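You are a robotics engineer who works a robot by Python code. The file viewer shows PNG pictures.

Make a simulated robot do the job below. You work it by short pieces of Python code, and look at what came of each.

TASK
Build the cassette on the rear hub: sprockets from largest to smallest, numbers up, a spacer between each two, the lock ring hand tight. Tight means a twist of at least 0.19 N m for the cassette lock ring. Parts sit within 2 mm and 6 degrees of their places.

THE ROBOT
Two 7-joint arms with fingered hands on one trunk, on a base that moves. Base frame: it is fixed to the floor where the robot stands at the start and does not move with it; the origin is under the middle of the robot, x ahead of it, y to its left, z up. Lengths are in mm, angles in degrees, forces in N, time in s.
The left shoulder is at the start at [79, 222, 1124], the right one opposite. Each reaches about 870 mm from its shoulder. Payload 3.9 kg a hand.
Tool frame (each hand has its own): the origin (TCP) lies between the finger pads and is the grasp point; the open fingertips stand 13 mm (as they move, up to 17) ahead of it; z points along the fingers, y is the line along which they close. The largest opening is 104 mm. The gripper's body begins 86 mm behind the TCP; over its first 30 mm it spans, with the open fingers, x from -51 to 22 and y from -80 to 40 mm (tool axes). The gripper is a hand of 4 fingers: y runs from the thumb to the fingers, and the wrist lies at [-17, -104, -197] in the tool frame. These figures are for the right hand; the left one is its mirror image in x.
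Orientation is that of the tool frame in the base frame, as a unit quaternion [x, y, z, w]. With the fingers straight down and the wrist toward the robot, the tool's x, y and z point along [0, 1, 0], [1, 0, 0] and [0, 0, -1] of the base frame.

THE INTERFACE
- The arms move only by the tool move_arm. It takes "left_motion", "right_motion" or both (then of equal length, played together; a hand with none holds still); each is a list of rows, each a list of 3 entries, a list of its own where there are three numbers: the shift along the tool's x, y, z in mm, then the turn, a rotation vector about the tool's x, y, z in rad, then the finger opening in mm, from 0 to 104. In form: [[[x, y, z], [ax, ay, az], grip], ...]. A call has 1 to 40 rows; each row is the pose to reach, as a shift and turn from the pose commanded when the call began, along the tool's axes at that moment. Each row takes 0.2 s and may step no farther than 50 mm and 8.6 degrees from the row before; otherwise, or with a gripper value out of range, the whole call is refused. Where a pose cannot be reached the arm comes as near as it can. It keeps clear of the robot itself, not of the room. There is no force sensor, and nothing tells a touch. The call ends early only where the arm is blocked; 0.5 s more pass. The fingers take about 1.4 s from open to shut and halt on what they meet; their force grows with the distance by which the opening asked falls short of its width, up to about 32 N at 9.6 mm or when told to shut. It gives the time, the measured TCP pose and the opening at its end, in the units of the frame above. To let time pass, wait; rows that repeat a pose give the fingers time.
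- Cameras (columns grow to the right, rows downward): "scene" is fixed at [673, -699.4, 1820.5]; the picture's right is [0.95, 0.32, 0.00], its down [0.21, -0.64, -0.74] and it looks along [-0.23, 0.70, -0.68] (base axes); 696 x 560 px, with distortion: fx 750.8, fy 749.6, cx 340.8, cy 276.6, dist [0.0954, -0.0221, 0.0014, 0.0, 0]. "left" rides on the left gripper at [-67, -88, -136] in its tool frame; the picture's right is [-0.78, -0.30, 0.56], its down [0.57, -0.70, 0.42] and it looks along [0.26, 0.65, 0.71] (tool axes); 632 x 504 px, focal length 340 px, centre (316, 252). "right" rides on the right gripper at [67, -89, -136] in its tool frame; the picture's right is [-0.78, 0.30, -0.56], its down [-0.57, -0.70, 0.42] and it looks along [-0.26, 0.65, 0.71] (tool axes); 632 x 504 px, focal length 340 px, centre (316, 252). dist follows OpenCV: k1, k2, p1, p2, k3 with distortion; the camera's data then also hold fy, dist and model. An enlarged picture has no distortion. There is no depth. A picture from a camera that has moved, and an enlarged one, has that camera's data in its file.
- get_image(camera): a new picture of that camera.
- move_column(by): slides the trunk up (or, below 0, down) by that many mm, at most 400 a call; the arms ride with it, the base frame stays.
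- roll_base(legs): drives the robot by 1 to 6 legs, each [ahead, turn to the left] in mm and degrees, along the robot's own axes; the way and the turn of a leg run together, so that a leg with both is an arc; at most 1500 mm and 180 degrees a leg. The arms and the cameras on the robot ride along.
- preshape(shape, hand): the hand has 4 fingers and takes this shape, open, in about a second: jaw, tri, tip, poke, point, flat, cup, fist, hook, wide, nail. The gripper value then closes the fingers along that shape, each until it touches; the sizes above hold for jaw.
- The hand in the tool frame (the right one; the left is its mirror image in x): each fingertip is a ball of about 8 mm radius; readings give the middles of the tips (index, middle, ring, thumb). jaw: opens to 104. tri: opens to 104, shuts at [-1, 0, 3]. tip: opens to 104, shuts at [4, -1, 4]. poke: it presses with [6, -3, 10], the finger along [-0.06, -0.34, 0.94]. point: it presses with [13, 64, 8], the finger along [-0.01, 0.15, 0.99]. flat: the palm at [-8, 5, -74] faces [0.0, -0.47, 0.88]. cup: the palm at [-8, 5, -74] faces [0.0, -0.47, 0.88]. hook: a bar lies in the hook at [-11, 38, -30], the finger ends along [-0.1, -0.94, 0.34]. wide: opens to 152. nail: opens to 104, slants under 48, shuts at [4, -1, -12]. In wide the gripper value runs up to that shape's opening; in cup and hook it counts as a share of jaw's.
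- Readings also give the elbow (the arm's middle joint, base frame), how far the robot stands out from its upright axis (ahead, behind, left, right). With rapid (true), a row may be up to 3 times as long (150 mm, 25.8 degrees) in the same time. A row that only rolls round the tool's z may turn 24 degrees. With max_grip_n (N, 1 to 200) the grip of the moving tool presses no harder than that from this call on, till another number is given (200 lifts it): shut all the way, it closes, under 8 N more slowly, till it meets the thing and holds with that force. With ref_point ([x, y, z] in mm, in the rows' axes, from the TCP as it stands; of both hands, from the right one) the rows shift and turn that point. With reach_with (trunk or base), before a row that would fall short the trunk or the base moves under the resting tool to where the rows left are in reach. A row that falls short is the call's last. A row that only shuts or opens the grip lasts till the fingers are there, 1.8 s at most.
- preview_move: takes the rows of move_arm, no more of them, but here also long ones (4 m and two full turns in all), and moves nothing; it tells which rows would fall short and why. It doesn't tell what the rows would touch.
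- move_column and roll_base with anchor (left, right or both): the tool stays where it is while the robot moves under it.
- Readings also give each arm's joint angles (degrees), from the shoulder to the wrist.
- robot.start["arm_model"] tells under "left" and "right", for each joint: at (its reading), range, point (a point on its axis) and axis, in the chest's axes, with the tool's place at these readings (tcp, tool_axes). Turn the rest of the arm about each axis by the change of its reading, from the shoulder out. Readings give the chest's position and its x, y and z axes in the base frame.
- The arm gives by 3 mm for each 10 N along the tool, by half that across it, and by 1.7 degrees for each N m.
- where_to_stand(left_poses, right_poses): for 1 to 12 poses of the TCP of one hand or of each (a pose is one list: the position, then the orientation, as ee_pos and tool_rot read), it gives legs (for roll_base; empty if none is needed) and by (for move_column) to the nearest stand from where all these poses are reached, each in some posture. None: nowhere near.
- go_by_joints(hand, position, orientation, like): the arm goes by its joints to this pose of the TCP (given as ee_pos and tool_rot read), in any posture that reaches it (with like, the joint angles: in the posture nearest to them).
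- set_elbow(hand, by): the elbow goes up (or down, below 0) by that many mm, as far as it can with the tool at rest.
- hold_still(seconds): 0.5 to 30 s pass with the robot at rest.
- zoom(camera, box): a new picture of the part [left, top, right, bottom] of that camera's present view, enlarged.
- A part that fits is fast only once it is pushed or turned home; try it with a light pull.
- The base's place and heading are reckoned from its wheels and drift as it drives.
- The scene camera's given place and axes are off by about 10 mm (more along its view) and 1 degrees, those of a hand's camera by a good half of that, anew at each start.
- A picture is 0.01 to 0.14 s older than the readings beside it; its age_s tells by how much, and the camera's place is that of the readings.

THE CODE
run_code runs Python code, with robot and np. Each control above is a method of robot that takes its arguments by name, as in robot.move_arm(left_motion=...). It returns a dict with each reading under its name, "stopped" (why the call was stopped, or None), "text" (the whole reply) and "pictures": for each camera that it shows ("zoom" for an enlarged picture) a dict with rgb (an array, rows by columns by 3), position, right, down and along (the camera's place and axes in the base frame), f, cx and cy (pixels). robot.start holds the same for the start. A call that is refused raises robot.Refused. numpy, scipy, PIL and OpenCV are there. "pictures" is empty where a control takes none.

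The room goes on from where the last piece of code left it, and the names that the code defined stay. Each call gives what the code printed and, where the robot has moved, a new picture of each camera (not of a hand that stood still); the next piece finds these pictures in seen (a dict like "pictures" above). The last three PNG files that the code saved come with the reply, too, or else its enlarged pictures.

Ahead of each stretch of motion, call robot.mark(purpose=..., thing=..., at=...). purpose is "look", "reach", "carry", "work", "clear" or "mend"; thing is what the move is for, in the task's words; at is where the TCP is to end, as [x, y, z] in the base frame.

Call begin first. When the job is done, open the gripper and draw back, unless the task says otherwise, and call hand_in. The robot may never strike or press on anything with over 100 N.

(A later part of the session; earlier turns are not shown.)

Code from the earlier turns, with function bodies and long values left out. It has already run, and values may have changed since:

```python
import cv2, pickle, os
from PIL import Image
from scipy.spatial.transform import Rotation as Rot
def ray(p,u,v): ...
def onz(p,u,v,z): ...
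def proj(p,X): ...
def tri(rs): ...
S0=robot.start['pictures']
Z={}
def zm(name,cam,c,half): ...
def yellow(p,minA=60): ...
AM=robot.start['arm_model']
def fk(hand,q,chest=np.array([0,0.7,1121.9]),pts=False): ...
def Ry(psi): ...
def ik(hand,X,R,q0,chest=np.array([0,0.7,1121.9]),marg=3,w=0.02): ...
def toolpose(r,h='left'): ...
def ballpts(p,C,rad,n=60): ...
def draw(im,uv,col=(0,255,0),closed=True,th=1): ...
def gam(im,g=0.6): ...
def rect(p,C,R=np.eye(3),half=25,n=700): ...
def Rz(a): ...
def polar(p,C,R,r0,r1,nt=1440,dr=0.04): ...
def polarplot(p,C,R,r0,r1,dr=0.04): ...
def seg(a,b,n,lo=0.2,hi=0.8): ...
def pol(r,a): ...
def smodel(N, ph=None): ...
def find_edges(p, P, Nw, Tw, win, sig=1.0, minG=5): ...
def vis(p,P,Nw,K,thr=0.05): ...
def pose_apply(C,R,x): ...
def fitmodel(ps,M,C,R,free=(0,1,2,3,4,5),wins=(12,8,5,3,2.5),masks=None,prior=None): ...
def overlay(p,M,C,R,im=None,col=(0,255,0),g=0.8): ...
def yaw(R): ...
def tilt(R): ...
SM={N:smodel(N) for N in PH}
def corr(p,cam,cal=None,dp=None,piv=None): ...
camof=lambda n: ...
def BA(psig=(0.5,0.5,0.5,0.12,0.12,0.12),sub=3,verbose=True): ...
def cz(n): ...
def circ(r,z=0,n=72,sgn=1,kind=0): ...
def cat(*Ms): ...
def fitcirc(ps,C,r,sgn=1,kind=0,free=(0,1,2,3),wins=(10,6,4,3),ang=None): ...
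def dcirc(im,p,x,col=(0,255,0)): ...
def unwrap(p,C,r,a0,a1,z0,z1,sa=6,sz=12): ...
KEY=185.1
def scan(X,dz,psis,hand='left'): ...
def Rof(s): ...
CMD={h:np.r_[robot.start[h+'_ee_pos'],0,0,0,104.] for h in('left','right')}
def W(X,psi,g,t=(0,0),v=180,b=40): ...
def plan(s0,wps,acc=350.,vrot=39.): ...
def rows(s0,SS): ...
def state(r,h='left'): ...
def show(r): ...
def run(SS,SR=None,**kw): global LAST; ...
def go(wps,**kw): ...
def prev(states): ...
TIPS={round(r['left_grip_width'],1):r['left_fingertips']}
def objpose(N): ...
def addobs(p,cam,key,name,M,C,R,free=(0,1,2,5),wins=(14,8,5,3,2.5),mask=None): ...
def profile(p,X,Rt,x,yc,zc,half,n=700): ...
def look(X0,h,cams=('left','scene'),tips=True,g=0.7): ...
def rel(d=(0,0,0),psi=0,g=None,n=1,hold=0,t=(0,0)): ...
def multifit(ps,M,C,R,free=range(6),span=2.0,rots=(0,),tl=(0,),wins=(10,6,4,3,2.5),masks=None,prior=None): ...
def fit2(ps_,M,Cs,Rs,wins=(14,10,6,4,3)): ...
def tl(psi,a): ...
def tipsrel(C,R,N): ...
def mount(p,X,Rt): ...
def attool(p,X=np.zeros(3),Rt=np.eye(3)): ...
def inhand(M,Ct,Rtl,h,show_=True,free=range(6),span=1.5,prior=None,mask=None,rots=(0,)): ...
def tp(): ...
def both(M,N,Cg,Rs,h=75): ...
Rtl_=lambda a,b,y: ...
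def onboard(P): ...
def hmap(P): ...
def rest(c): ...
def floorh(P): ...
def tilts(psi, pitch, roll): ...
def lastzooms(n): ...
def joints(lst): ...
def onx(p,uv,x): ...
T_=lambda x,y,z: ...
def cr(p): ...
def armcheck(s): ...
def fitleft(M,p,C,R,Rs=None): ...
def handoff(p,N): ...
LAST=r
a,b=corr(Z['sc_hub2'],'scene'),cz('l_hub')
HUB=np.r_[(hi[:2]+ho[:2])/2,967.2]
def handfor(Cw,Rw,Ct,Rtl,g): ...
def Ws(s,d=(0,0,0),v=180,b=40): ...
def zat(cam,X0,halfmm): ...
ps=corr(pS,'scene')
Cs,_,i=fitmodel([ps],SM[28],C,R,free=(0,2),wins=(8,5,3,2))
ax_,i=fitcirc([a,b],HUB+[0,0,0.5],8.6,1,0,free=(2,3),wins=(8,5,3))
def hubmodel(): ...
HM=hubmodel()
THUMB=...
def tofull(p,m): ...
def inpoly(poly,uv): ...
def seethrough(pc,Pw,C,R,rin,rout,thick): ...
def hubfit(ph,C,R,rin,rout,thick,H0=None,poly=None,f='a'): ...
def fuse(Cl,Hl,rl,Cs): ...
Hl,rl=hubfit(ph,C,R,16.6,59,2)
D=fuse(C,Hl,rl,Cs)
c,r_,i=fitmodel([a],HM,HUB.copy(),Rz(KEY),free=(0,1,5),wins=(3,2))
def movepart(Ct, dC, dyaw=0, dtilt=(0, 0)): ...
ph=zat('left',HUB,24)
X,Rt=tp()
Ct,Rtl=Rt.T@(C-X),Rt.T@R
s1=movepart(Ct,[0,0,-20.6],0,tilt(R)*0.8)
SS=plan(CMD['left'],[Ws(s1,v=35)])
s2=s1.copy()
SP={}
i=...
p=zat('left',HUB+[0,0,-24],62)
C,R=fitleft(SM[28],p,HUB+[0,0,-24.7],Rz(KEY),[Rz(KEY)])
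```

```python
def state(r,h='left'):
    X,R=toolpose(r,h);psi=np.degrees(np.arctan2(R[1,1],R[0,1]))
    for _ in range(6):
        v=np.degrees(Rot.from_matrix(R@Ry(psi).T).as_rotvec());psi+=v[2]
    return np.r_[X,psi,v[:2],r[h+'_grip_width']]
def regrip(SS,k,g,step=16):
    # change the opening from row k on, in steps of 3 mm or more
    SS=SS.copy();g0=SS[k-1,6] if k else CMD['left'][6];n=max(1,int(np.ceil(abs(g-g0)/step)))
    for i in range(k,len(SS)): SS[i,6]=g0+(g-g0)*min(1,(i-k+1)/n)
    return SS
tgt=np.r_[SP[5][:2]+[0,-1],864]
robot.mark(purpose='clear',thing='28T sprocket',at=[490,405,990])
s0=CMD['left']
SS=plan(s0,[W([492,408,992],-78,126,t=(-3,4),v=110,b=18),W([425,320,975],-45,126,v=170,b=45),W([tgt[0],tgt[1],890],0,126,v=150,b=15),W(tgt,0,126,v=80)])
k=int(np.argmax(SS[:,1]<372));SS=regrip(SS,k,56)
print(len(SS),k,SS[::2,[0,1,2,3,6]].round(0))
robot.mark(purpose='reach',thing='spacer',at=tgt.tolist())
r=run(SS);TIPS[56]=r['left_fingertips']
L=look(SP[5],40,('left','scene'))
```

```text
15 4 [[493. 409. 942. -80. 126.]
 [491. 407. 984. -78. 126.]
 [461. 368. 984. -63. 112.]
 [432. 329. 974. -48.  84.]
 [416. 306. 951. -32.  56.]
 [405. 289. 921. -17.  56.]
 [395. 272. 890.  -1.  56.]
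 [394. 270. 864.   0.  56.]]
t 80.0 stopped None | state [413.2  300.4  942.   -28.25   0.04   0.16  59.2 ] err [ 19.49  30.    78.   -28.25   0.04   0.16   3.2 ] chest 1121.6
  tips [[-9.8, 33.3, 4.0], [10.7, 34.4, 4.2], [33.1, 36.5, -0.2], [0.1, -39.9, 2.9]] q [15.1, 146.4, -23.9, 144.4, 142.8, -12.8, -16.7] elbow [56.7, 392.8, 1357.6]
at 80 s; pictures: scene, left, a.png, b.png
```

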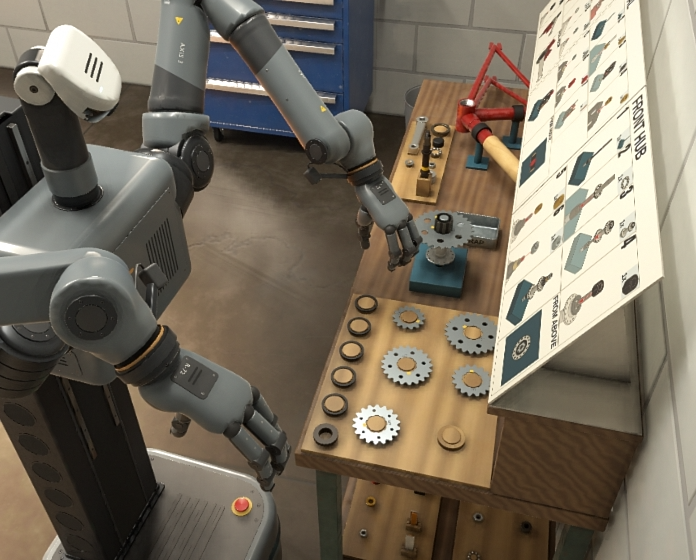

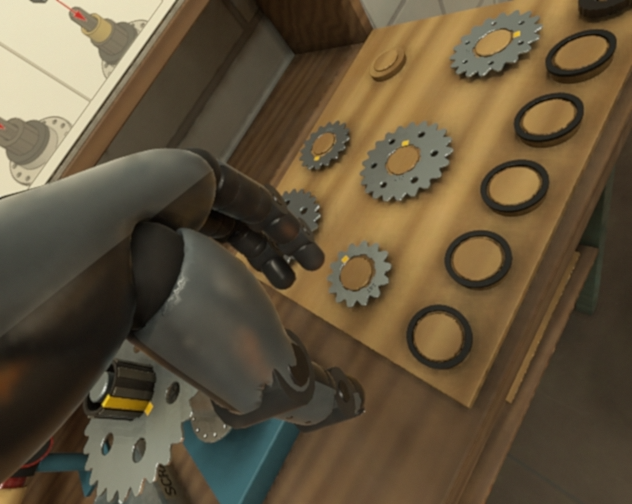

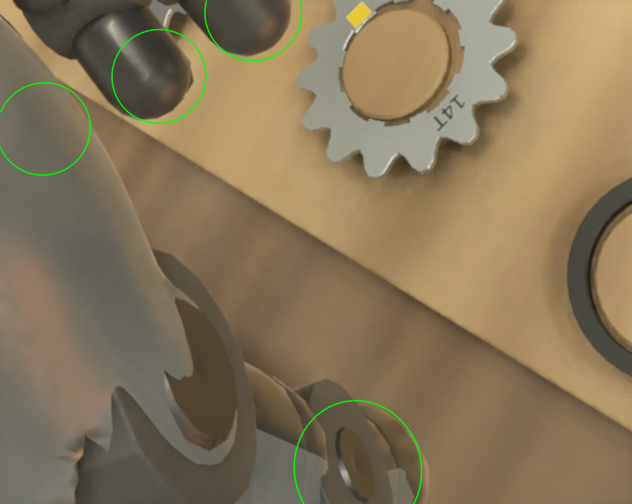

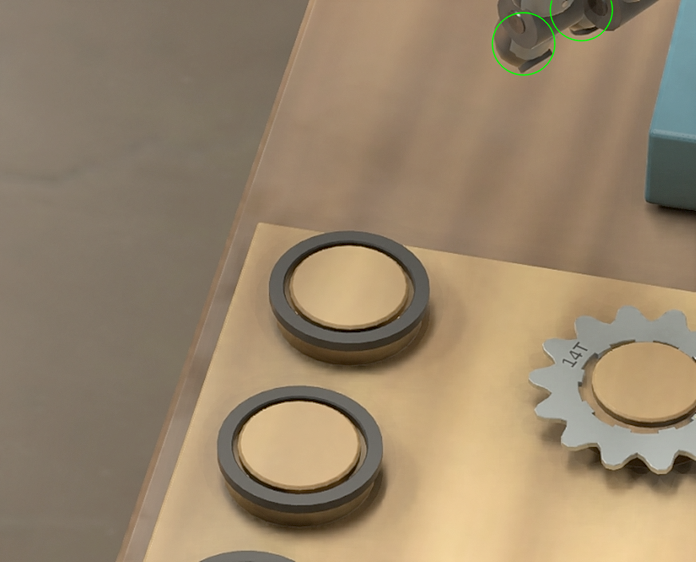

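```python
import inspect
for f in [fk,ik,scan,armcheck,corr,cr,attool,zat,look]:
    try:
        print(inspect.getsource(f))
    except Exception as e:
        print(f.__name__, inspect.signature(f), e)
import json
print(json.dumps(robot.start['arm_model']['left']))
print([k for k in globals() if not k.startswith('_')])
```

```text
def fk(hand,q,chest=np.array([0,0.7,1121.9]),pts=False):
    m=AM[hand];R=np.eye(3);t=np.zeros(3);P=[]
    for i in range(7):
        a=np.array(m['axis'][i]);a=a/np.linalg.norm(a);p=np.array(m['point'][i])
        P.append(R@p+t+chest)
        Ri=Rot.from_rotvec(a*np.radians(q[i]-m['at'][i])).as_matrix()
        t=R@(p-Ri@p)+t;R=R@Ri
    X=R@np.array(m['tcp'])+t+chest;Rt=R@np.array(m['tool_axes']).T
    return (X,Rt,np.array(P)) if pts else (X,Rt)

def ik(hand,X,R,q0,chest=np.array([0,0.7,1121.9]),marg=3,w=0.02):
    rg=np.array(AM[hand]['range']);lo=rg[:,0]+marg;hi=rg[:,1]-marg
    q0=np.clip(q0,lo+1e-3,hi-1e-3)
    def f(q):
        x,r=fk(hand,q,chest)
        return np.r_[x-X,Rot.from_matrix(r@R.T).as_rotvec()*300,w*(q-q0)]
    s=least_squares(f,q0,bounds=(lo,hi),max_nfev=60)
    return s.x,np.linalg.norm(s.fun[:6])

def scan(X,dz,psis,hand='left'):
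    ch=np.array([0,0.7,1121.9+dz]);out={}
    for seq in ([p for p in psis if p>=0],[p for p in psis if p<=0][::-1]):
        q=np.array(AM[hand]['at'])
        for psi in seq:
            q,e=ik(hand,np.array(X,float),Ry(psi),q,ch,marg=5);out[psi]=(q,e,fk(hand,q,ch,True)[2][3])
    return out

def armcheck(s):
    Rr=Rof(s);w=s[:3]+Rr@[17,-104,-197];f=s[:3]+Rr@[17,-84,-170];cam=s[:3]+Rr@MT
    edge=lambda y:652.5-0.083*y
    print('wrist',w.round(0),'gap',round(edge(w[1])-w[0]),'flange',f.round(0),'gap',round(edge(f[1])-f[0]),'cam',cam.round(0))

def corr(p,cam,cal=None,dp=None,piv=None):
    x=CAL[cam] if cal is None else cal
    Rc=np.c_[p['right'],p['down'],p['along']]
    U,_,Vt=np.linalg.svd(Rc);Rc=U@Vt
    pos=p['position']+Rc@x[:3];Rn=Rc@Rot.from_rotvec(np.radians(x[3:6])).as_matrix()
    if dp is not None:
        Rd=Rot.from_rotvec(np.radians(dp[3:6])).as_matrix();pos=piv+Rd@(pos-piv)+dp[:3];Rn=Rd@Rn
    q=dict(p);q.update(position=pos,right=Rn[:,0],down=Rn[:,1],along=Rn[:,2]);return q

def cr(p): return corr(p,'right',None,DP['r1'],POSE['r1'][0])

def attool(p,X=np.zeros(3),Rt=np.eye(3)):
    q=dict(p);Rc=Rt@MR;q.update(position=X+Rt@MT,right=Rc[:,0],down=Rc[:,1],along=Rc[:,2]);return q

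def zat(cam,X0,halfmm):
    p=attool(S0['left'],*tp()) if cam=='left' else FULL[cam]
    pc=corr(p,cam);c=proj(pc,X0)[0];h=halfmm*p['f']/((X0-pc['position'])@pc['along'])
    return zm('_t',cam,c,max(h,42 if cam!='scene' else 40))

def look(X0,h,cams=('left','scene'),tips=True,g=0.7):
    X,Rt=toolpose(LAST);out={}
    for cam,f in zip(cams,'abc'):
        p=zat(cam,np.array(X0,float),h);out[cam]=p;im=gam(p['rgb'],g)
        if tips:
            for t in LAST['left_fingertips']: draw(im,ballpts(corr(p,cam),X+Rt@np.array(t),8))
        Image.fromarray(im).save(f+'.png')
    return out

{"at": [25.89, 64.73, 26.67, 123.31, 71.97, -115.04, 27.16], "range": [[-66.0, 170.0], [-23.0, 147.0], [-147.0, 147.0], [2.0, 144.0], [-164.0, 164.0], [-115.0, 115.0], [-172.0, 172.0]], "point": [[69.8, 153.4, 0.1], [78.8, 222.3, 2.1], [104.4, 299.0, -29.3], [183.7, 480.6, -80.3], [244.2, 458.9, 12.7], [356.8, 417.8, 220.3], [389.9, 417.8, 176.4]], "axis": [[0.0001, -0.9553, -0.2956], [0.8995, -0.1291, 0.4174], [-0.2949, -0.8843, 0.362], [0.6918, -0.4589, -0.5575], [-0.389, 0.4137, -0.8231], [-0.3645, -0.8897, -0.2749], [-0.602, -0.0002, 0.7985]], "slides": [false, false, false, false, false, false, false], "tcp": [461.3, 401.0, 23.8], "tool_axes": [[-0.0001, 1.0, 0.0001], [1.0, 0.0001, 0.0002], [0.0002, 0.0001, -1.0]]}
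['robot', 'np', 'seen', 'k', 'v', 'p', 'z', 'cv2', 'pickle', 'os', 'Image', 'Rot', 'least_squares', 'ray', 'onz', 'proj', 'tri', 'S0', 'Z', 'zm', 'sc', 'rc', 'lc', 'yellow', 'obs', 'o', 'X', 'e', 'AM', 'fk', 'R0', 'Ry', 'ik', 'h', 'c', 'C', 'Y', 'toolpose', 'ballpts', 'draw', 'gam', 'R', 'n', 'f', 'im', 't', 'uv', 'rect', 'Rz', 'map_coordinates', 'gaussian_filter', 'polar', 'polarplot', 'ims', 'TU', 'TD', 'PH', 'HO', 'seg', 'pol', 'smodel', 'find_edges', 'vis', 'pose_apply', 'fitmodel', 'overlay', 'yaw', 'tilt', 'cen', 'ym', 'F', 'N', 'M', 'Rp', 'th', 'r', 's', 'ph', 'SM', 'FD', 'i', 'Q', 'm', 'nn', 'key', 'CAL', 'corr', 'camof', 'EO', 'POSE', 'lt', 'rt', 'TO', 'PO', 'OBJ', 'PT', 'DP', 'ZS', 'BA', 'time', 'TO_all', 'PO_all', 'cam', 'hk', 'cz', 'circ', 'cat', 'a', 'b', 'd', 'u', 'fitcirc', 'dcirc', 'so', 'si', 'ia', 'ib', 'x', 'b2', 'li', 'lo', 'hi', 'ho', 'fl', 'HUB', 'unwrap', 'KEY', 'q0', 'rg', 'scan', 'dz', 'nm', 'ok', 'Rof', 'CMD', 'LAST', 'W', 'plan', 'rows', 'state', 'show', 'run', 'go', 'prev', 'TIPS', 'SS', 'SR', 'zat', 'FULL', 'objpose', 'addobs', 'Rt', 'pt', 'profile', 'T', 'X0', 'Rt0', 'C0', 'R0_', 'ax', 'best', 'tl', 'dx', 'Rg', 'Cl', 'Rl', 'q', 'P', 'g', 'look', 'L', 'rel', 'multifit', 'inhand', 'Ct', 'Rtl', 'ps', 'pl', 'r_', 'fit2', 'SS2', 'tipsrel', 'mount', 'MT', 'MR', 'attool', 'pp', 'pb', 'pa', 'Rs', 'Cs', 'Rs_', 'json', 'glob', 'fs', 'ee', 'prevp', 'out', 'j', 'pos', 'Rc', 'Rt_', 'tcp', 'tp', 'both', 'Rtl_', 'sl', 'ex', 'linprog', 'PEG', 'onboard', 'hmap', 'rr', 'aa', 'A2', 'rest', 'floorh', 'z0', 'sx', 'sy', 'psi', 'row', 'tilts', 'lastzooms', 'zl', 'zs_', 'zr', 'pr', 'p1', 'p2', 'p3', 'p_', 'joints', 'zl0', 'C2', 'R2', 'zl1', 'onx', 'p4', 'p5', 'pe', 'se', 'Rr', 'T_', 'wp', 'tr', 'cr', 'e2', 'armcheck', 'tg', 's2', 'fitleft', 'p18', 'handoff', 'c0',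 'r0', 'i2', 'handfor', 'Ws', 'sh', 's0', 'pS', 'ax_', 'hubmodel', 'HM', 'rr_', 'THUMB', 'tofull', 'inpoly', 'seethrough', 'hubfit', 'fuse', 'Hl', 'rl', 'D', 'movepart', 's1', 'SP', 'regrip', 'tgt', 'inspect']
at 80 s; pictures: none, as the robot has not moved
```

```python
p=robot.get_image(camera='scene')['pictures']['scene'];Image.fromarray(p['rgb']).save('a.png')
p=robot.get_image(camera='left')['pictures']['left'];Image.fromarray(p['rgb']).save('b.png')
z=zat('scene',np.array([500,180,850.]),260);Image.fromarray(z['rgb']).save('c.png')
```

```text
at 80 s; pictures: a.png, b.png, c.png
```

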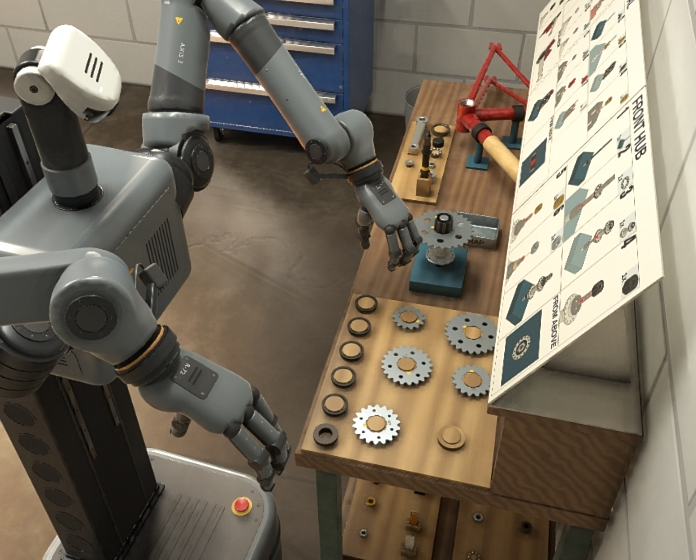

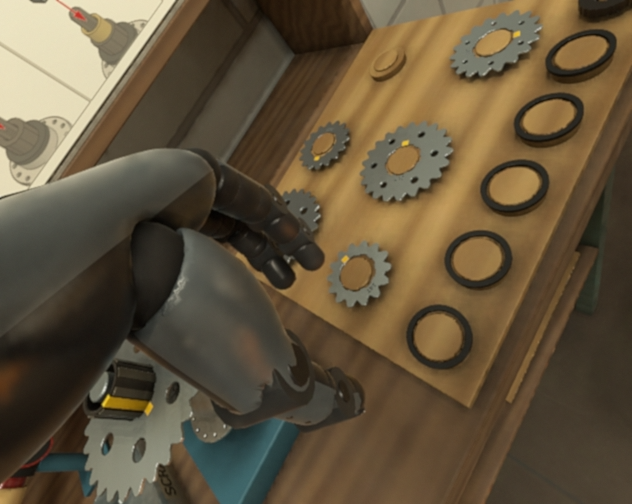

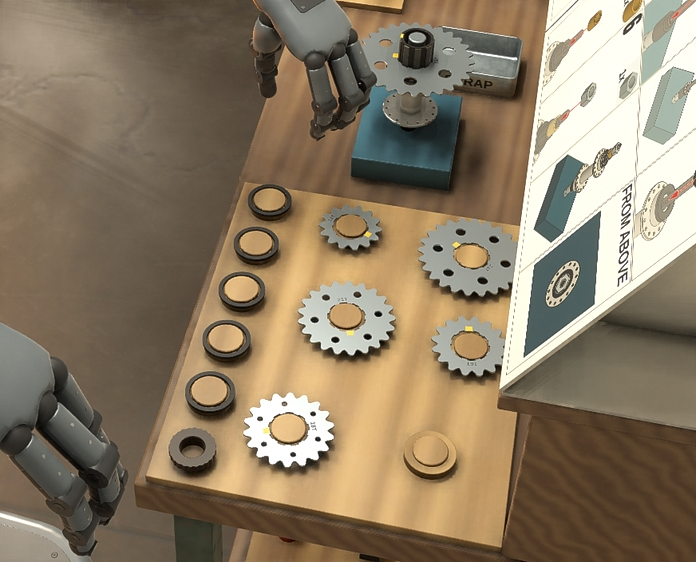

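```python
print(SS[7:12])
r=robot.preview_move(left_motion=[[[0,0,0],[0,0,0],56]]);print(r['text'])
CMD['left']=np.r_[state(LAST)[:6],56];CMD['left'][4:6]=0
print(CMD['left'])
r=robot.preview_move(left_motion=rows(CMD['left'],[np.r_[393.7,270.4,864,0,0,0,56]]));print(r['text'])
qn=np.array(LAST['left_joint angles'])
for dz in (0,80,120,160,200):
    ch=np.array([0,0.7,1121.9+dz]);print('dz',dz)
    for nm,X,psi in [('s5',[393.7,271.4,842],0),('s5',[393.7,271.4,900],-20),('s5up',[413,300,945],-28),('s3',[403,150,842],-20),('s1',[413,28,842],-30),('lock',[417,-33,842],-30),('hub',[502,409,975],0),('hub',[502,409,975],-100),('hub',[502,409,975],50),('14T',[479,260,842],50),('16T',[618,147,842],-30)]:
        q,e=ik('left',np.array(X,float),Ry(psi),np.array([5,54,20,123,61,-92,9.]),ch,marg=4)
        print('  ',nm,psi,q.round(0),round(e,1),fk('left',q,ch,True)[2][3].round(0))
```

```text
[[422.46 315.52 964.03 -39.78  -0.07   0.1   70.  ]
 [415.99 305.72 950.53 -32.05   0.     0.    56.  ]
 [410.61 297.18 935.9  -24.3    0.     0.    56.  ]
 [405.22 288.64 921.27 -16.55   0.     0.    56.  ]
 [399.84 280.11 906.64  -8.81   0.     0.    56.  ]]
every row is in reach
left fingertips at the last pose, as now bent (base frame): [[438.0, 277.0, 938.0], [450.0, 295.0, 938.0], [461.0, 314.0, 942.0], [379.0, 320.0, 939.0]]
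[413.2  300.4  942.   -28.25   0.     0.    56.  ]
left hand would fall short: row 1 (row 1: joint 2, 4 at its end (1 is at the shoulder); short by 85.0 mm and 28.0 degrees; another posture of the arm reaches the last pose; with reach_with the robot looks for a place from which the rows are in reach)
left fingertips at the last pose, as now bent (base frame): [[427.0, 262.0, 860.0], [429.0, 283.0, 860.0], [430.0, 305.0, 864.0], [355.0, 272.0, 862.0]]
dz 0
   s5 0 [ -6. -19.   3. 140. -12. -97. -18.] 24.4 [ 73. 132. 846.]
   s5 -20 [   8.  -19.   14.  140.   -2. -111.  -36.] 43.3 [134. 134. 853.]
   s5up -28 [   5.   28.   20.  140.   55. -111.   -5.] 23.5 [126. 366. 874.]
   s3 -20 [-14. -19. -20. 140. -13. -96. -20.] 9.1 [ 38. 120. 852.]
   s1 -30 [ 11.  28. -46. 139.  11. -90.  32.] 0.0 [151. 339. 867.]
   lock -30 [ 18.  20. -53. 131.   6. -92.  36.] 0.0 [184. 293. 862.]
   hub 0 [  5.  54.  18. 126.  54. -93.  20.] 0.0 [118. 461. 961.]
   hub -100 [  33.   71.   -5.   86.  113. -111.  -75.] 0.0 [ 201.  482. 1069.]
   hub 50 [  13.   61.   -1.  127.   33. -111.   74.] 0.0 [151. 472. 993.]
   14T 50 [   6.   15.  -20.  124.  -20. -111.   63.] 0.0 [130. 289. 845.]
   16T -30 [ 28.  30. -22. 105.  37. -78.   7.] 0.0 [236. 344. 912.]
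dz 80
   s5 0 [-28.  33. -13. 140.   8. -69.  27.] 0.0 [-43. 370. 976.]
   s5 -20 [  -5.  -19.   12.  140.    6. -103.  -38.] 11.7 [ 76. 136. 925.]
   s5up -28 [   1.   -0.   18.  140.   27. -111.  -29.] 4.6 [102. 233. 913.]
   s3 -20 [-14.  35. -31. 139.   8. -71.  24.] 0.0 [ 20. 376. 960.]
   s1 -30 [  1.  25. -47. 130.   3. -77.  26.] 0.0 [ 96. 328. 932.]
   lock -30 [  8.  18. -54. 122.  -2. -79.  31.] 0.0 [129. 289. 925.]
   hub 0 [ -3.  48.  13. 125.  45. -83.  17.] 0.0 [  85.  442. 1011.]
   hub -100 [  25.   60.    0.   87.  100. -111.  -80.] 0.0 [ 196.  463. 1091.]
   hub 50 [   6.   44.   -2.  124.   13. -106.   65.] 0.0 [131. 421. 997.]
   14T 50 [   2.   27.  -28.  119.  -12. -101.   79.] 0.0 [104. 344. 940.]
   16T -30 [ 22.  26. -24.  98.  32. -69.   3.] 0.0 [213. 330. 969.]
dz 120
   s5 0 [-29.  29. -14. 134.   5. -63.  25.] 0.0 [ -52.  351. 1009.]
   s5 -20 [-19.  -4.   4. 140.  17. -89. -26.] 0.1 [  3. 206. 959.]
   s5up -28 [-16.  27.   9. 140.  44. -86. -13.] 0.1 [ 12. 357. 990.]
   s3 -20 [-17.  32. -31. 133.   5. -65.  21.] 0.0 [  4. 360. 993.]
   s1 -30 [ -3.  23. -47. 124.  -0. -70.  23.] 0.0 [ 75. 319. 967.]
   lock -30 [  4.  17. -53. 117.  -5. -72.  29.] 0.0 [107. 284. 960.]
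   hub 0 [ -6.  45.  10. 123.  41. -78.  15.] 0.0 [  72.  432. 1040.]
   hub -100 [  23.   54.    2.   85.   94. -111.  -83.] 0.0 [ 195.  450. 1105.]
   hub 50 [   3.   41.   -4.  121.    9. -100.   65.] 0.0 [ 115.  409. 1023.]
   14T 50 [ -1.  26. -29. 114. -15. -95.  81.] 0.0 [ 91. 336. 975.]
   16T -30 [ 21.  24. -25.  93.  30. -64.   1.] 0.0 [ 205.  321. 1001.]
dz 160
   s5 0 [-29.  25. -15. 128.   3. -57.  22.] 0.0 [ -56.  332. 1041.]
   s5 -20 [-28.  37.  -8. 137.  28. -62.   4.] 0.0 [ -41.  388. 1068.]
   s5up -28 [-23.  41.   3. 137.  46. -69.  -6.] 0.0 [ -13.  413. 1077.]
   s3 -20 [-19.  28. -31. 126.   3. -59.  18.] 0.0 [  -7.  342. 1027.]
   s1 -30 [ -6.  21. -46. 118.  -2. -64.  21.] 0.0 [  58.  307. 1004.]
   lock -30 [  0.  15. -53. 111.  -7. -66.  27.] 0.0 [ 89. 275. 996.]
   hub 0 [ -8.  42.   7. 120.  38. -73.  13.] 0.0 [  62.  421. 1069.]
   hub -100 [  22.   49.    3.   83.   87. -111.  -87.] 0.0 [ 196.  433. 1121.]
   hub 50 [  0.  37.  -6. 118.   5. -95.  65.] 0.0 [ 101.  397. 1051.]
   14T 50 [ -3.  24. -30. 108. -17. -88.  83.] 0.0 [  82.  327. 1011.]
   16T -30 [ 20.  21. -25.  87.  29. -58.  -2.] 0.0 [ 199.  310. 1034.]
dz 200
   s5 0 [-29.  21. -15. 121.   1. -52.  19.] 0.0 [ -56.  311. 1073.]
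   s5 -20 [-28.  34. -10. 131.  25. -57.   1.] 0.0 [ -44.  376. 1100.]
   s5up -28 [-24.  40.  -1. 132.  43. -63.  -9.] 0.0 [ -19.  406. 1113.]
   s3 -20 [-20.  24. -31. 119.   1. -53.  14.] 0.0 [ -14.  323. 1061.]
   s1 -30 [ -8.  18. -45. 111.  -4. -57.  18.] 0.0 [  46.  292. 1041.]
   lock -30 [ -3.  12. -51. 104.  -9. -59.  26.] 0.0 [  75.  263. 1034.]
   hub 0 [ -9.  40.   5. 116.  35. -68.  11.] 0.0 [  55.  410. 1100.]
   hub -100 [  21.   45.    3.   79.   81. -110.  -92.] 0.0 [ 196.  420. 1145.]
   hub 50 [ -2.  35.  -8. 114.   1. -89.  65.] 0.0 [  89.  384. 1081.]
   14T 50 [ -3.  22. -30. 101. -20. -82.  85.] 0.0 [  78.  318. 1047.]
   16T -30 [ 20.  20. -27.  81.  29. -52.  -3.] 0.0 [ 199.  303. 1072.]
at 80 s; pictures: scene
```

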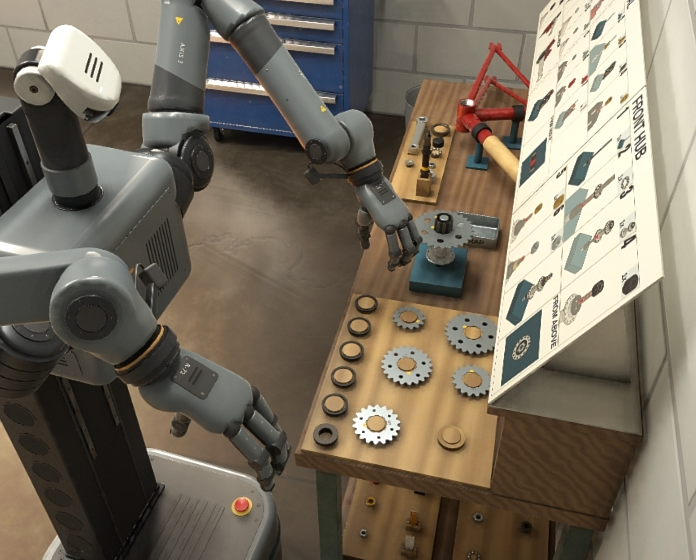

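```python
robot.mark(purpose='reach',thing='first spacer',at=[393.7,271.4,842])
r=robot.move_column(by=190,anchor='left');LAST=r;print(r['text'])
```

```text
time_s: 83.4
left_ee_pos: [413.6, 301.8, 942.5]
left_tool_rot: [0.859, 0.512, -0.001, 0.0]
left_grip_width: 56.9
left_shape: wide
left_fingertips: [[-9.9, 35.4, 3.8], [11.5, 36.3, 3.4], [33.1, 36.5, -0.2], [-0.2, -37.1, 3.4]]
left_joint angles: [-53.3, 146.6, 12.2, 128.3, 150.9, 17.7, -34.6]
left_elbow: [224.5, 406.5, 1469.3]
right_ee_pos: [399.2, -279.2, 1330.0]
right_tool_rot: [0.708, 0.707, 0.0, 0.0]
right_grip_width: 103.7
right_shape: jaw
right_fingertips: [[11.5, 58.6, 2.9], [-11.6, 59.9, 3.7], [-34.9, 59.8, -0.3], [-0.4, -60.5, 1.4]]
right_joint angles: [55.9, 145.1, -21.0, 144.0, 127.3, -55.0, 38.5]
right_elbow: [-36.9, -409.6, 1505.4]
trunk travel left (down, up): [-765.0, 175.0]
robot x, y, heading: [0.1, 0.3, -0.1]
stands out: [490.0, 235.0, 480.0, 487.0]
chest position: [-0.5, -0.7, 1312.4]
chest axes: [[1.0, 0.0, 0.0], [0.0, 1.0, 0.0], [0.0, 0.0, 1.0]]
at 83 s; pictures: scene, right
```

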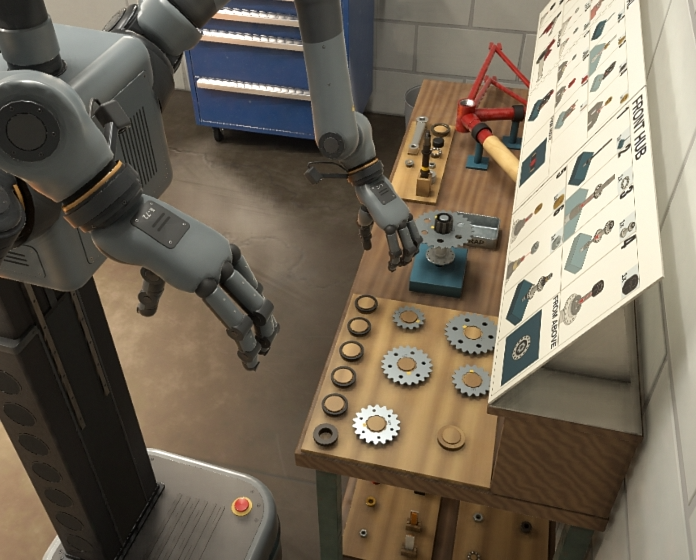

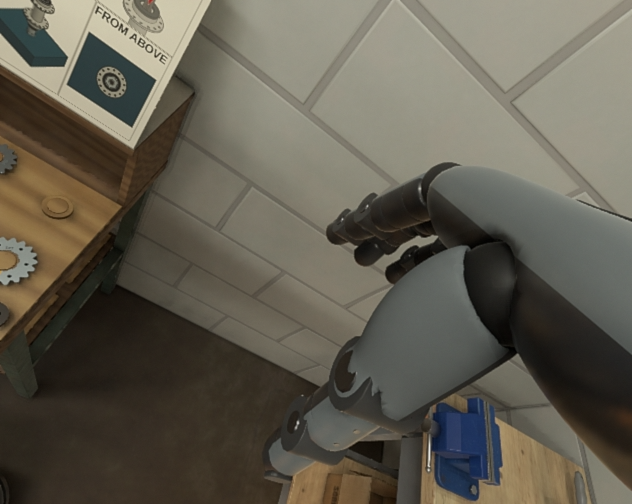

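```python
CH=np.array([0,0.7,1312.4])
X,R=toolpose(LAST);q=np.array(LAST['left_joint angles'])
x,r_,P=fk('left',q,CH,True);print(x,P[3])
rg=np.array(AM['left']['range'])
X0,R0_=x,r_
def nullstep(q,sgn):
    J=np.zeros((6,7));x0,r0=fk('left',q,CH)
    for i in range(7):
        d=q.copy();d[i]+=0.01;x1,r1=fk('left',d,CH);J[:,i]=np.r_[x1-x0,Rot.from_matrix(r1@r0.T).as_rotvec()*300]/0.01
    n=np.linalg.svd(J)[2][-1]
    return n,J
nprev=None
for k in range(60):
    n,J=nullstep(q,1)
    if nprev is None:
        if fk('left',q+n,CH,True)[2][3][2]>fk('left',q,CH,True)[2][3][2]: n=-n
    elif n@nprev<0: n=-n
    nprev=n;q=q+n*6
    for _ in range(3):
        x1,r1=fk('left',q,CH);e=np.r_[X0-x1,Rot.from_matrix(R0_@r1.T).as_rotvec()*300];q=q+np.linalg.pinv(nullstep(q,1)[1])@e
    if k%3==0: print(q.round(0),fk('left',q,CH,True)[2][3].round(0),(q<rg[:,0]).any() or (q>rg[:,1]).any())
```

```text
[413.95 301.61 943.31] [ 221.84  404.39 1470.58]
[-54. 145.  13. 128. 154.  16. -39.] [ 217.  411. 1468.] False
[-55. 141.  17. 126. 165.  12. -52.] [ 206.  425. 1460.] True
[-56. 138.  19. 124. 176.  10. -65.] [ 198.  435. 1454.] True
[-57. 136.  21. 121. 187.   7. -78.] [ 192.  442. 1449.] True
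[-59. 134.  22. 119. 199.   5. -91.] [ 187.  447. 1444.] True
[ -60.  133.   23.  117.  211.    3. -104.] [ 184.  451. 1441.] True
[ -61.  133.   22.  115.  223.    1. -117.] [ 183.  453. 1438.] True
[ -61.  133.   21.  113.  235.   -1. -130.] [ 183.  453. 1438.] True
[ -60.  134.   18.  112.  248.   -4. -142.] [ 187.  450. 1440.] True
[ -58.  138.   12.  111.  260.   -9. -152.] [ 200.  437. 1448.] True
[ -56.  147.    5.  111.  269.  -17. -155.] [ 225.  407. 1463.] True
[ -55.  159.   -1.  112.  277.  -27. -154.] [ 255.  363. 1474.] True
[ -56.  171.   -7.  112.  283.  -37. -150.] [ 282.  312. 1475.] True
[ -58.  183.  -12.  112.  288.  -46. -146.] [ 303.  258. 1464.] True
[ -60.  195.  -18.  112.  294.  -55. -140.] [ 316.  206. 1443.] True
[ -64.  206.  -24.  112.  300.  -64. -135.] [ 321.  158. 1412.] True
[ -68.  217.  -31.  113.  306.  -72. -128.] [ 318.  116. 1375.] True
[ -74.  227.  -39.  113.  313.  -79. -122.] [ 307.   84. 1335.] True
[ -82.  235.  -48.  114.  319.  -84. -115.] [ 292.   62. 1296.] True
[ -91.  241.  -58.  114.  326.  -88. -109.] [ 274.   48. 1260.] True
at 83 s; pictures: none, as the robot has not moved
```

```python
q=np.array(LAST['left_joint angles'])
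def jpath(q,X,psi,like):
    q1,e=ik('left',np.array(X,float),Ry(psi),np.array(like,float),CH,marg=4);print('goal',q1.round(0),round(e,2))
    for t in np.linspace(0,1,11):
        x,r_,P=fk('left',q+(q1-q)*t,CH,True);print('  ',round(t,1),x.round(0),'z',r_[:,2].round(2),'wrist',P[5].round(0),'elbow',P[3].round(0))
    return q1
for like in ([-24,40,-1,132,43,-63,-9],[-30,70,-5,128,60,-45,0],[-35,90,-5,128,80,-35,0]):
    jpath(q,[393.7,271.4,930],0,like)
```

```text
goal [-28.  22. -12. 136.   5. -68.  17.] 0.01
   0.0 [414. 302. 943.] z [-0. -0. -1.] wrist [ 330.  366. 1140.] elbow [ 222.  404. 1471.]
   0.1 [402. 307. 950.] z [-0.03 -0.09 -1.  ] wrist [ 326.  391. 1142.] elbow [ 177.  447. 1455.]
   0.2 [387. 311. 951.] z [-0.05 -0.14 -0.99] wrist [ 318.  409. 1139.] elbow [ 131.  480. 1429.]
   0.3 [372. 314. 946.] z [-0.07 -0.17 -0.98] wrist [ 308.  419. 1132.] elbow [  85.  502. 1392.]
   0.4 [361. 314. 936.] z [-0.07 -0.17 -0.98] wrist [ 299.  420. 1123.] elbow [  42.  511. 1346.]
   0.5 [355. 311. 925.] z [-0.07 -0.15 -0.99] wrist [ 292.  413. 1113.] elbow [   5.  507. 1295.]
   0.6 [356. 305. 915.] z [-0.06 -0.12 -0.99] wrist [ 286.  397. 1106.] elbow [ -25.  491. 1242.]
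   0.7 [363. 298. 908.] z [-0.04 -0.08 -1.  ] wrist [ 284.  375. 1102.] elbow [ -45.  462. 1188.]
   0.8 [373. 289. 908.] z [-0.02 -0.04 -1.  ] wrist [ 284.  349. 1103.] elbow [ -56.  423. 1139.]
   0.9 [385. 280. 915.] z [-0.   -0.01 -1.  ] wrist [ 286.  319. 1111.] elbow [ -58.  374. 1096.]
   1.0 [394. 271. 930.] z [-0. -0. -1.] wrist [ 289.  288. 1127.] elbow [ -52.  317. 1064.]
goal [-28.  42. -16. 137.   7. -62.  36.] 0.01
   0.0 [414. 302. 943.] z [-0. -0. -1.] wrist [ 330.  366. 1140.] elbow [ 222.  404. 1471.]
   0.1 [400. 307. 948.] z [-0.04 -0.08 -1.  ] wrist [ 327.  390. 1142.] elbow [ 184.  441. 1459.]
   0.2 [383. 312. 948.] z [-0.09 -0.13 -0.99] wrist [ 320.  406. 1141.] elbow [ 145.  470. 1439.]
   0.3 [366. 315. 944.] z [-0.13 -0.15 -0.98] wrist [ 312.  416. 1135.] elbow [ 106.  493. 1411.]
   0.4 [353. 316. 935.] z [-0.16 -0.15 -0.98] wrist [ 304.  417. 1128.] elbow [  69.  507. 1375.]
   0.5 [344. 315. 924.] z [-0.17 -0.14 -0.98] wrist [ 298.  410. 1120.] elbow [  36.  512. 1334.]
   0.6 [343. 310. 914.] z [-0.17 -0.11 -0.98] wrist [ 293.  396. 1113.] elbow [   8.  508. 1289.]
   0.7 [348. 302. 907.] z [-0.15 -0.08 -0.99] wrist [ 290.  376. 1109.] elbow [ -14.  494. 1242.]
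   0.8 [360. 292. 906.] z [-0.11 -0.05 -0.99] wrist [ 288.  350. 1109.] elbow [ -29.  472. 1195.]
   0.9 [376. 281. 913.] z [-0.06 -0.02 -1.  ] wrist [ 289.  320. 1115.] elbow [ -37.  442. 1150.]
   1.0 [394. 271. 930.] z [-0. -0. -1.] wrist [ 289.  288. 1127.] elbow [ -39.  404. 1110.]
goal [-27.  51. -19. 137.   8. -60.  44.] 0.02
   0.0 [414. 302. 943.] z [-0. -0. -1.] wrist [ 330.  366. 1140.] elbow [ 222.  404. 1471.]
   0.1 [400. 307. 948.] z [-0.05 -0.08 -1.  ] wrist [ 327.  389. 1143.] elbow [ 187.  438. 1461.]
   0.2 [383. 313. 948.] z [-0.1  -0.13 -0.99] wrist [ 322.  405. 1142.] elbow [ 151.  466. 1444.]
   0.3 [365. 317. 943.] z [-0.15 -0.15 -0.98] wrist [ 314.  414. 1137.] elbow [ 115.  488. 1419.]
   0.4 [351. 319. 935.] z [-0.19 -0.15 -0.97] wrist [ 307.  416. 1131.] elbow [  81.  503. 1387.]
   0.5 [342. 318. 924.] z [-0.21 -0.13 -0.97] wrist [ 301.  410. 1124.] elbow [  50.  511. 1350.]
   0.6 [339. 313. 914.] z [-0.21 -0.1  -0.97] wrist [ 296.  396. 1117.] elbow [  24.  511. 1309.]
   0.7 [344. 306. 907.] z [-0.19 -0.07 -0.98] wrist [ 293.  376. 1113.] elbow [   3.  503. 1266.]
   0.8 [356. 296. 906.] z [-0.14 -0.04 -0.99] wrist [ 291.  350. 1112.] elbow [ -13.  488. 1221.]
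   0.9 [374. 284. 913.] z [-0.08 -0.02 -1.  ] wrist [ 290.  321. 1117.] elbow [ -22.  466. 1178.]
   1.0 [394. 271. 930.] z [-0. -0. -1.] wrist [ 289.  288. 1127.] elbow [ -26.  436. 1137.]
at 83 s; pictures: none, as the robot has not moved
```

```python
def run(SS,SR=None,**kw):
    global LAST
    for i in range(0,len(SS),40):
        a=SS[i:i+40];args=dict(left_motion=rows(CMD['left'],a))
        if SR is not None: args['right_motion']=rows(CMD['right'],SR[i:i+40])
        pv=robot.preview_move(**args)['text']
        if not pv.startswith('every row is in reach'): print('NOT RUN:',pv);raise RuntimeError('out of reach')
        r=robot.move_arm(**args,**kw);LAST=r
        if r['stopped'] or 'out of reach' in r['text']: print('STOPPED',r['text']);raise RuntimeError('stopped')
        CMD['left']=np.array(a[-1])
        if SR is not None: CMD['right']=np.array(SR[i:i+40][-1])
    show(r);return r
CMD['right'][2]+=190
tgt=np.r_[393.3,270.8,890,0,0,0,56]
robot.mark(purpose='reach',thing='first spacer',at=[393.3,270.8,843.5])
r=robot.go_by_joints(hand='left',position=tgt[:3].tolist(),orientation=Rot.from_matrix(Rof(tgt)).as_quat().tolist(),like=[-28,30,-13,130,6,-58,26]);LAST=r
CMD['left']=tgt;print(r['text']);show(r)
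```

```text
time_s: 87.3
left_ee_pos: [393.2, 270.5, 888.6]
left_tool_rot: [0.708, 0.706, 0.001, 0.001]
left_grip_width: 56.9
left_shape: wide
left_fingertips: [[-9.9, 35.4, 3.8], [11.5, 36.3, 3.4], [33.1, 36.5, -0.2], [-0.2, -37.1, 3.4]]
left_joint angles: [-29.2, 29.4, -15.8, 130.6, 3.6, -58.8, 25.6]
left_elbow: [-53.9, 351.8, 1082.5]
right_ee_pos: [400.9, -279.9, 1331.7]
right_tool_rot: [0.708, 0.707, 0.0, 0.0]
right_grip_width: 103.7
right_shape: jaw
right_fingertips: [[11.5, 58.6, 2.9], [-11.6, 59.9, 3.7], [-34.9, 59.8, -0.3], [-0.4, -60.5, 1.4]]
right_joint angles: [55.6, 145.2, -20.8, 143.9, 127.4, -55.0, 38.5]
right_elbow: [-37.6, -412.7, 1503.2]
trunk travel left (down, up): [-765.0, 175.0]
robot x, y, heading: [0.1, 0.3, -0.1]
stands out: [477.0, 235.0, 421.0, 487.0]
chest position: [-0.5, -0.6, 1313.1]
chest axes: [[1.0, 0.0, 0.0], [0.0, 1.0, 0.0002], [0.0, -0.0002, 1.0]]
t 87.3 stopped None | state [393.2  270.5  888.6   -0.16  -0.    -0.16  56.9 ] err [-0.1  -0.3  -1.4  -0.16 -0.   -0.16  0.9 ] chest 1313.1
  tips [[-9.9, 35.4, 3.8], [11.5, 36.3, 3.4], [33.1, 36.5, -0.2], [-0.2, -37.1, 3.4]] q [-29.2, 29.4, -15.8, 130.6, 3.6, -58.8, 25.6] elbow [-53.9, 351.8, 1082.5]
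at 87 s; pictures: scene, left
```

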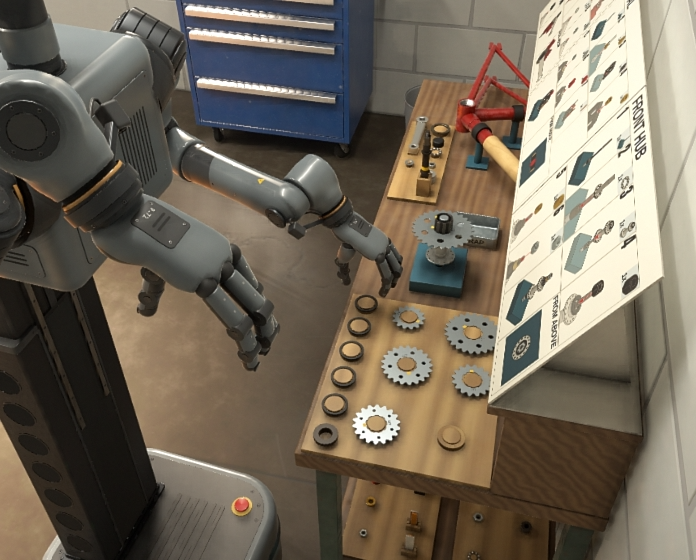

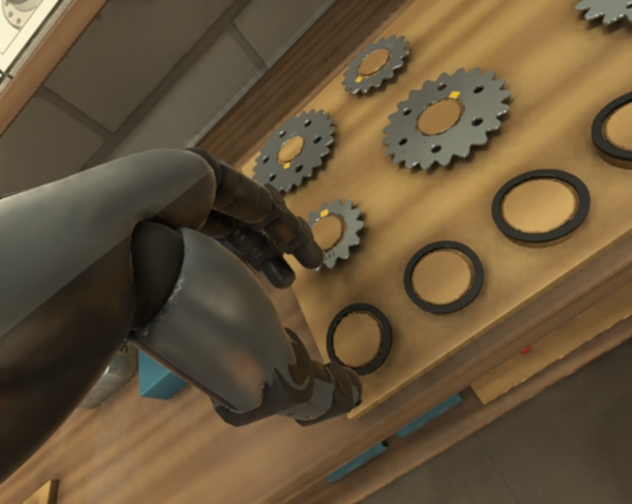

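```python
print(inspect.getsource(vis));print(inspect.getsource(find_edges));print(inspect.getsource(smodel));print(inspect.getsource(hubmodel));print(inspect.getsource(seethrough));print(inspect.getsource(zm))
L=look([393.7,271.4,842],36,('left','scene'),tips=False)
pl=corr(attool(L['left'],*tp()),'left');ps=corr(L['scene'],'scene')
for nm,p_ in (('left',pl),('scene',ps)):
    print(nm,fitcirc([p_],np.r_[SP[5],842.1],21.75,free=(0,1,3)),fitcirc([p_],np.r_[SP[5],842.1],17.75,sgn=-1,free=(0,1,3),wins=(6,4,3)))
```

```text
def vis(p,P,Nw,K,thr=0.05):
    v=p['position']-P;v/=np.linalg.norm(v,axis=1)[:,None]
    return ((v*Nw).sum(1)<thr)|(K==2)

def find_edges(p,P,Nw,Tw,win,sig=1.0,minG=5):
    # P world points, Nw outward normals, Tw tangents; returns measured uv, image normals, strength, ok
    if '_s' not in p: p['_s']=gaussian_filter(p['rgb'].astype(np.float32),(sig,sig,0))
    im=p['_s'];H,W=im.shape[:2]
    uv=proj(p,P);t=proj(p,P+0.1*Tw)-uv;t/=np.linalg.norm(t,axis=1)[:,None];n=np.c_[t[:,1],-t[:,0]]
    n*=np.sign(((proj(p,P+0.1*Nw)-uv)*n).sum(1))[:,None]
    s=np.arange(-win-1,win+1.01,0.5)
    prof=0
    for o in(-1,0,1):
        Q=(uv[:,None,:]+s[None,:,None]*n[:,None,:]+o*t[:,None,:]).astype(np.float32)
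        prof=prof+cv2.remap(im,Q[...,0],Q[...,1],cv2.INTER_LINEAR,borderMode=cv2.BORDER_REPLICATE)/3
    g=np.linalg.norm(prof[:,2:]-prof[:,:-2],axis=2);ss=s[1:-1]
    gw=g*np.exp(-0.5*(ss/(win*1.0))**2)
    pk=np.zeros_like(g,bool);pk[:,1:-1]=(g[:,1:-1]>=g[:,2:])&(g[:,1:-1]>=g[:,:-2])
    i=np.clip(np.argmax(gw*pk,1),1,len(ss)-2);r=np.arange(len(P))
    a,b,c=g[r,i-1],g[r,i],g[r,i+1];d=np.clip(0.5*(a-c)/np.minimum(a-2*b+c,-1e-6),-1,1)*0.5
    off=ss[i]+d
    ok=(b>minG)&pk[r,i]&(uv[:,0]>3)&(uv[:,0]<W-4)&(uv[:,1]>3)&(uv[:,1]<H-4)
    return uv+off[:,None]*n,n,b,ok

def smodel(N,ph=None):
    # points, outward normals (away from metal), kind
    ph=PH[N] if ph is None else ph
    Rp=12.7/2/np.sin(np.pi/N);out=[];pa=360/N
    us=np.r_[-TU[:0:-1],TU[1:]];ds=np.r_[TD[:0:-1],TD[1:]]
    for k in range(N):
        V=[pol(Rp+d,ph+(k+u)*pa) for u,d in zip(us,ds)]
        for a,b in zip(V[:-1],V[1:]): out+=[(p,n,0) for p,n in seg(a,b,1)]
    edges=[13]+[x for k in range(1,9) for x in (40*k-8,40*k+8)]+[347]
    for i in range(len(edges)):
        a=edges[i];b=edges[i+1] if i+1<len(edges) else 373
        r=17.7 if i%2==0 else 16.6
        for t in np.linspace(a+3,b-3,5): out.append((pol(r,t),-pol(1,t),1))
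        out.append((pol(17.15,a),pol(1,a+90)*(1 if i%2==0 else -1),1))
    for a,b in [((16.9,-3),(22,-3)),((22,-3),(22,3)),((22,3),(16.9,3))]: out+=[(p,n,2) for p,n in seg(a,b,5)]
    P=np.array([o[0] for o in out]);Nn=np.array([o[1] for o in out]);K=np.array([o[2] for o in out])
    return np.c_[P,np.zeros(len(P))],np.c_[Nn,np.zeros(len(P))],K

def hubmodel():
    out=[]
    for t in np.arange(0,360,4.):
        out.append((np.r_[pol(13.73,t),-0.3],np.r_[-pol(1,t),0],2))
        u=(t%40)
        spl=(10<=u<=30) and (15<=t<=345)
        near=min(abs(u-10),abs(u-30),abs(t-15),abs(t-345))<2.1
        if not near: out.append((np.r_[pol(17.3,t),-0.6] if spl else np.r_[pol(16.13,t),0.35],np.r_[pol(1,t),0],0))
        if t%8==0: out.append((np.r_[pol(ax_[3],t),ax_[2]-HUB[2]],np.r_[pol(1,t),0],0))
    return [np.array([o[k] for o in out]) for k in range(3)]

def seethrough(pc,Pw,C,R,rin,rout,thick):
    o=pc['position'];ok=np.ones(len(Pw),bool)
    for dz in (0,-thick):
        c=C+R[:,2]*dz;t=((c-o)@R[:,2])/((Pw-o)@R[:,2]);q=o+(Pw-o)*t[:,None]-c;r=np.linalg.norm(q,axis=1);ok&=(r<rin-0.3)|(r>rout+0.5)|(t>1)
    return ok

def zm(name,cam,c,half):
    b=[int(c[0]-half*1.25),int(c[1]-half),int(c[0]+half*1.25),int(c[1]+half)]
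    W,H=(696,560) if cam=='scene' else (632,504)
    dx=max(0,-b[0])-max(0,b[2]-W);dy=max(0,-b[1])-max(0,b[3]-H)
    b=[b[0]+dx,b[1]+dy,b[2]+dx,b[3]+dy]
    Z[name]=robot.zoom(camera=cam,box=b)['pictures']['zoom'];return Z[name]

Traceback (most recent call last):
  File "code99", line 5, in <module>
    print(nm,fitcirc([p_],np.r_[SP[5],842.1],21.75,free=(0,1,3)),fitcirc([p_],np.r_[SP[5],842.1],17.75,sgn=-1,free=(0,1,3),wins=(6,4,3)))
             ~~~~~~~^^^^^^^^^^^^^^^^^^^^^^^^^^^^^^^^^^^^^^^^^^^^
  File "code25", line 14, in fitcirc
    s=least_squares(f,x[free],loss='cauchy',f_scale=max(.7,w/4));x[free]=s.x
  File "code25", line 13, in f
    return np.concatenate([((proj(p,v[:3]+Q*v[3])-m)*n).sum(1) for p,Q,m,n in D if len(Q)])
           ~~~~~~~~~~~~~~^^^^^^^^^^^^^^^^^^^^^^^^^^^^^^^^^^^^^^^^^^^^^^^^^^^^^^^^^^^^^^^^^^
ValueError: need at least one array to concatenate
at 87 s; pictures: a.png, b.png
```

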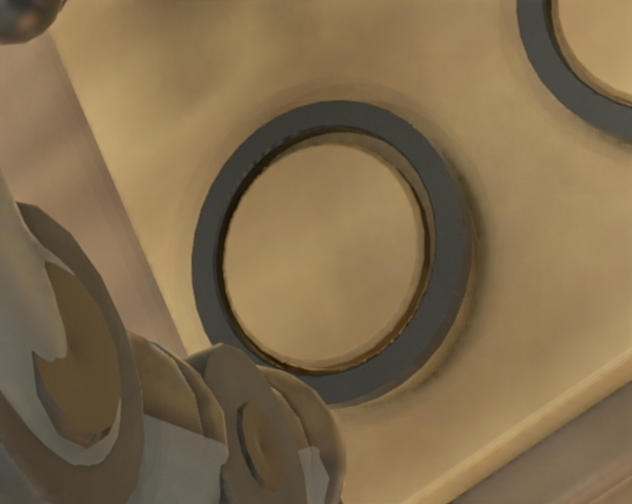

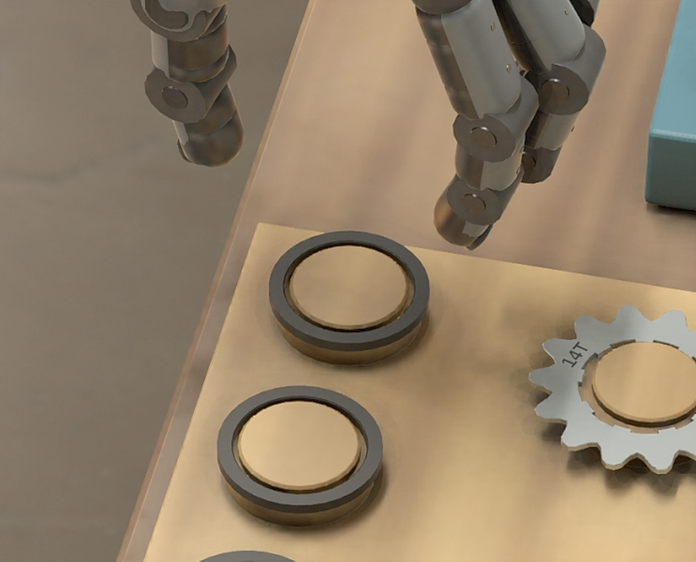

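```python
RO,RI,TS=21.75,17.75,3.0
def flip(c): return c[0],-c[1],c[2]
SPT=cat(circ(RO,0,90,1),circ(RI,0,90,-1))
SPM=cat(circ(RO,0,90,1),circ(RI,0,90,-1),flip(circ(RO,-TS,90,1)),flip(circ(RI,-TS,90,-1)))
ims=[]
for nm,p_ in (('left',pl),('scene',ps)):
    c,r_,i=fitmodel([p_],SPT,np.r_[SP[5],842.1],np.eye(3),free=(0,1),wins=(12,6,4,3));print(nm,c,i['inl'],i['n'],i['med'])
    ims.append(overlay(p_,SPM,c,r_))
Image.fromarray(ims[0]).save('a.png');Image.fromarray(ims[1]).save('b.png')
```

```text
Traceback (most recent call last):
  File "code100", line 7, in <module>
    c,r_,i=fitmodel([p_],SPT,np.r_[SP[5],842.1],np.eye(3),free=(0,1),wins=(12,6,4,3));print(nm,c,i['inl'],i['n'],i['med'])
           ~~~~~~~~^^^^^^^^^^^^^^^^^^^^^^^^^^^^^^^^^^^^^^^^^^^^^^^^^^^^^^^^^^^^^^^^^^
  File "code17", line 56, in fitmodel
    P=C+P0@R.T;Nw=N0@R.T
      ~^~~~~~~
ValueError: operands could not be broadcast together with shapes (4,) (180,3)
at 87 s; pictures: none, as the robot has not moved
```

```python
print(SP)
ims=[]
for nm,p_ in (('left',pl),('scene',ps)):
    c,r_,i=fitmodel([p_],SPT,np.r_[SP[5][:2],842.1],np.eye(3),free=(0,1),wins=(12,6,4,3));print(nm,c,i['inl'],i['n'],i['med'])
    ims.append(overlay(p_,SPM,c,r_))
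Image.fromarray(ims[0]).save('a.png');Image.fromarray(ims[1]).save('b.png')
```

```text
{1: array([413.03,  27.82, 842.1 ]), 2: array([408.21,  88.75, 842.1 ]), 3: array([403.36, 149.66, 842.1 ]), 4: array([398.52, 210.56, 842.1 ]), 5: array([393.71, 271.4 , 842.1 ])}
left [394.53 270.69 842.1 ] 79 85 0.42
scene [393.58 271.5  842.1 ] 94 94 0.22
at 87 s; pictures: a.png, b.png
```

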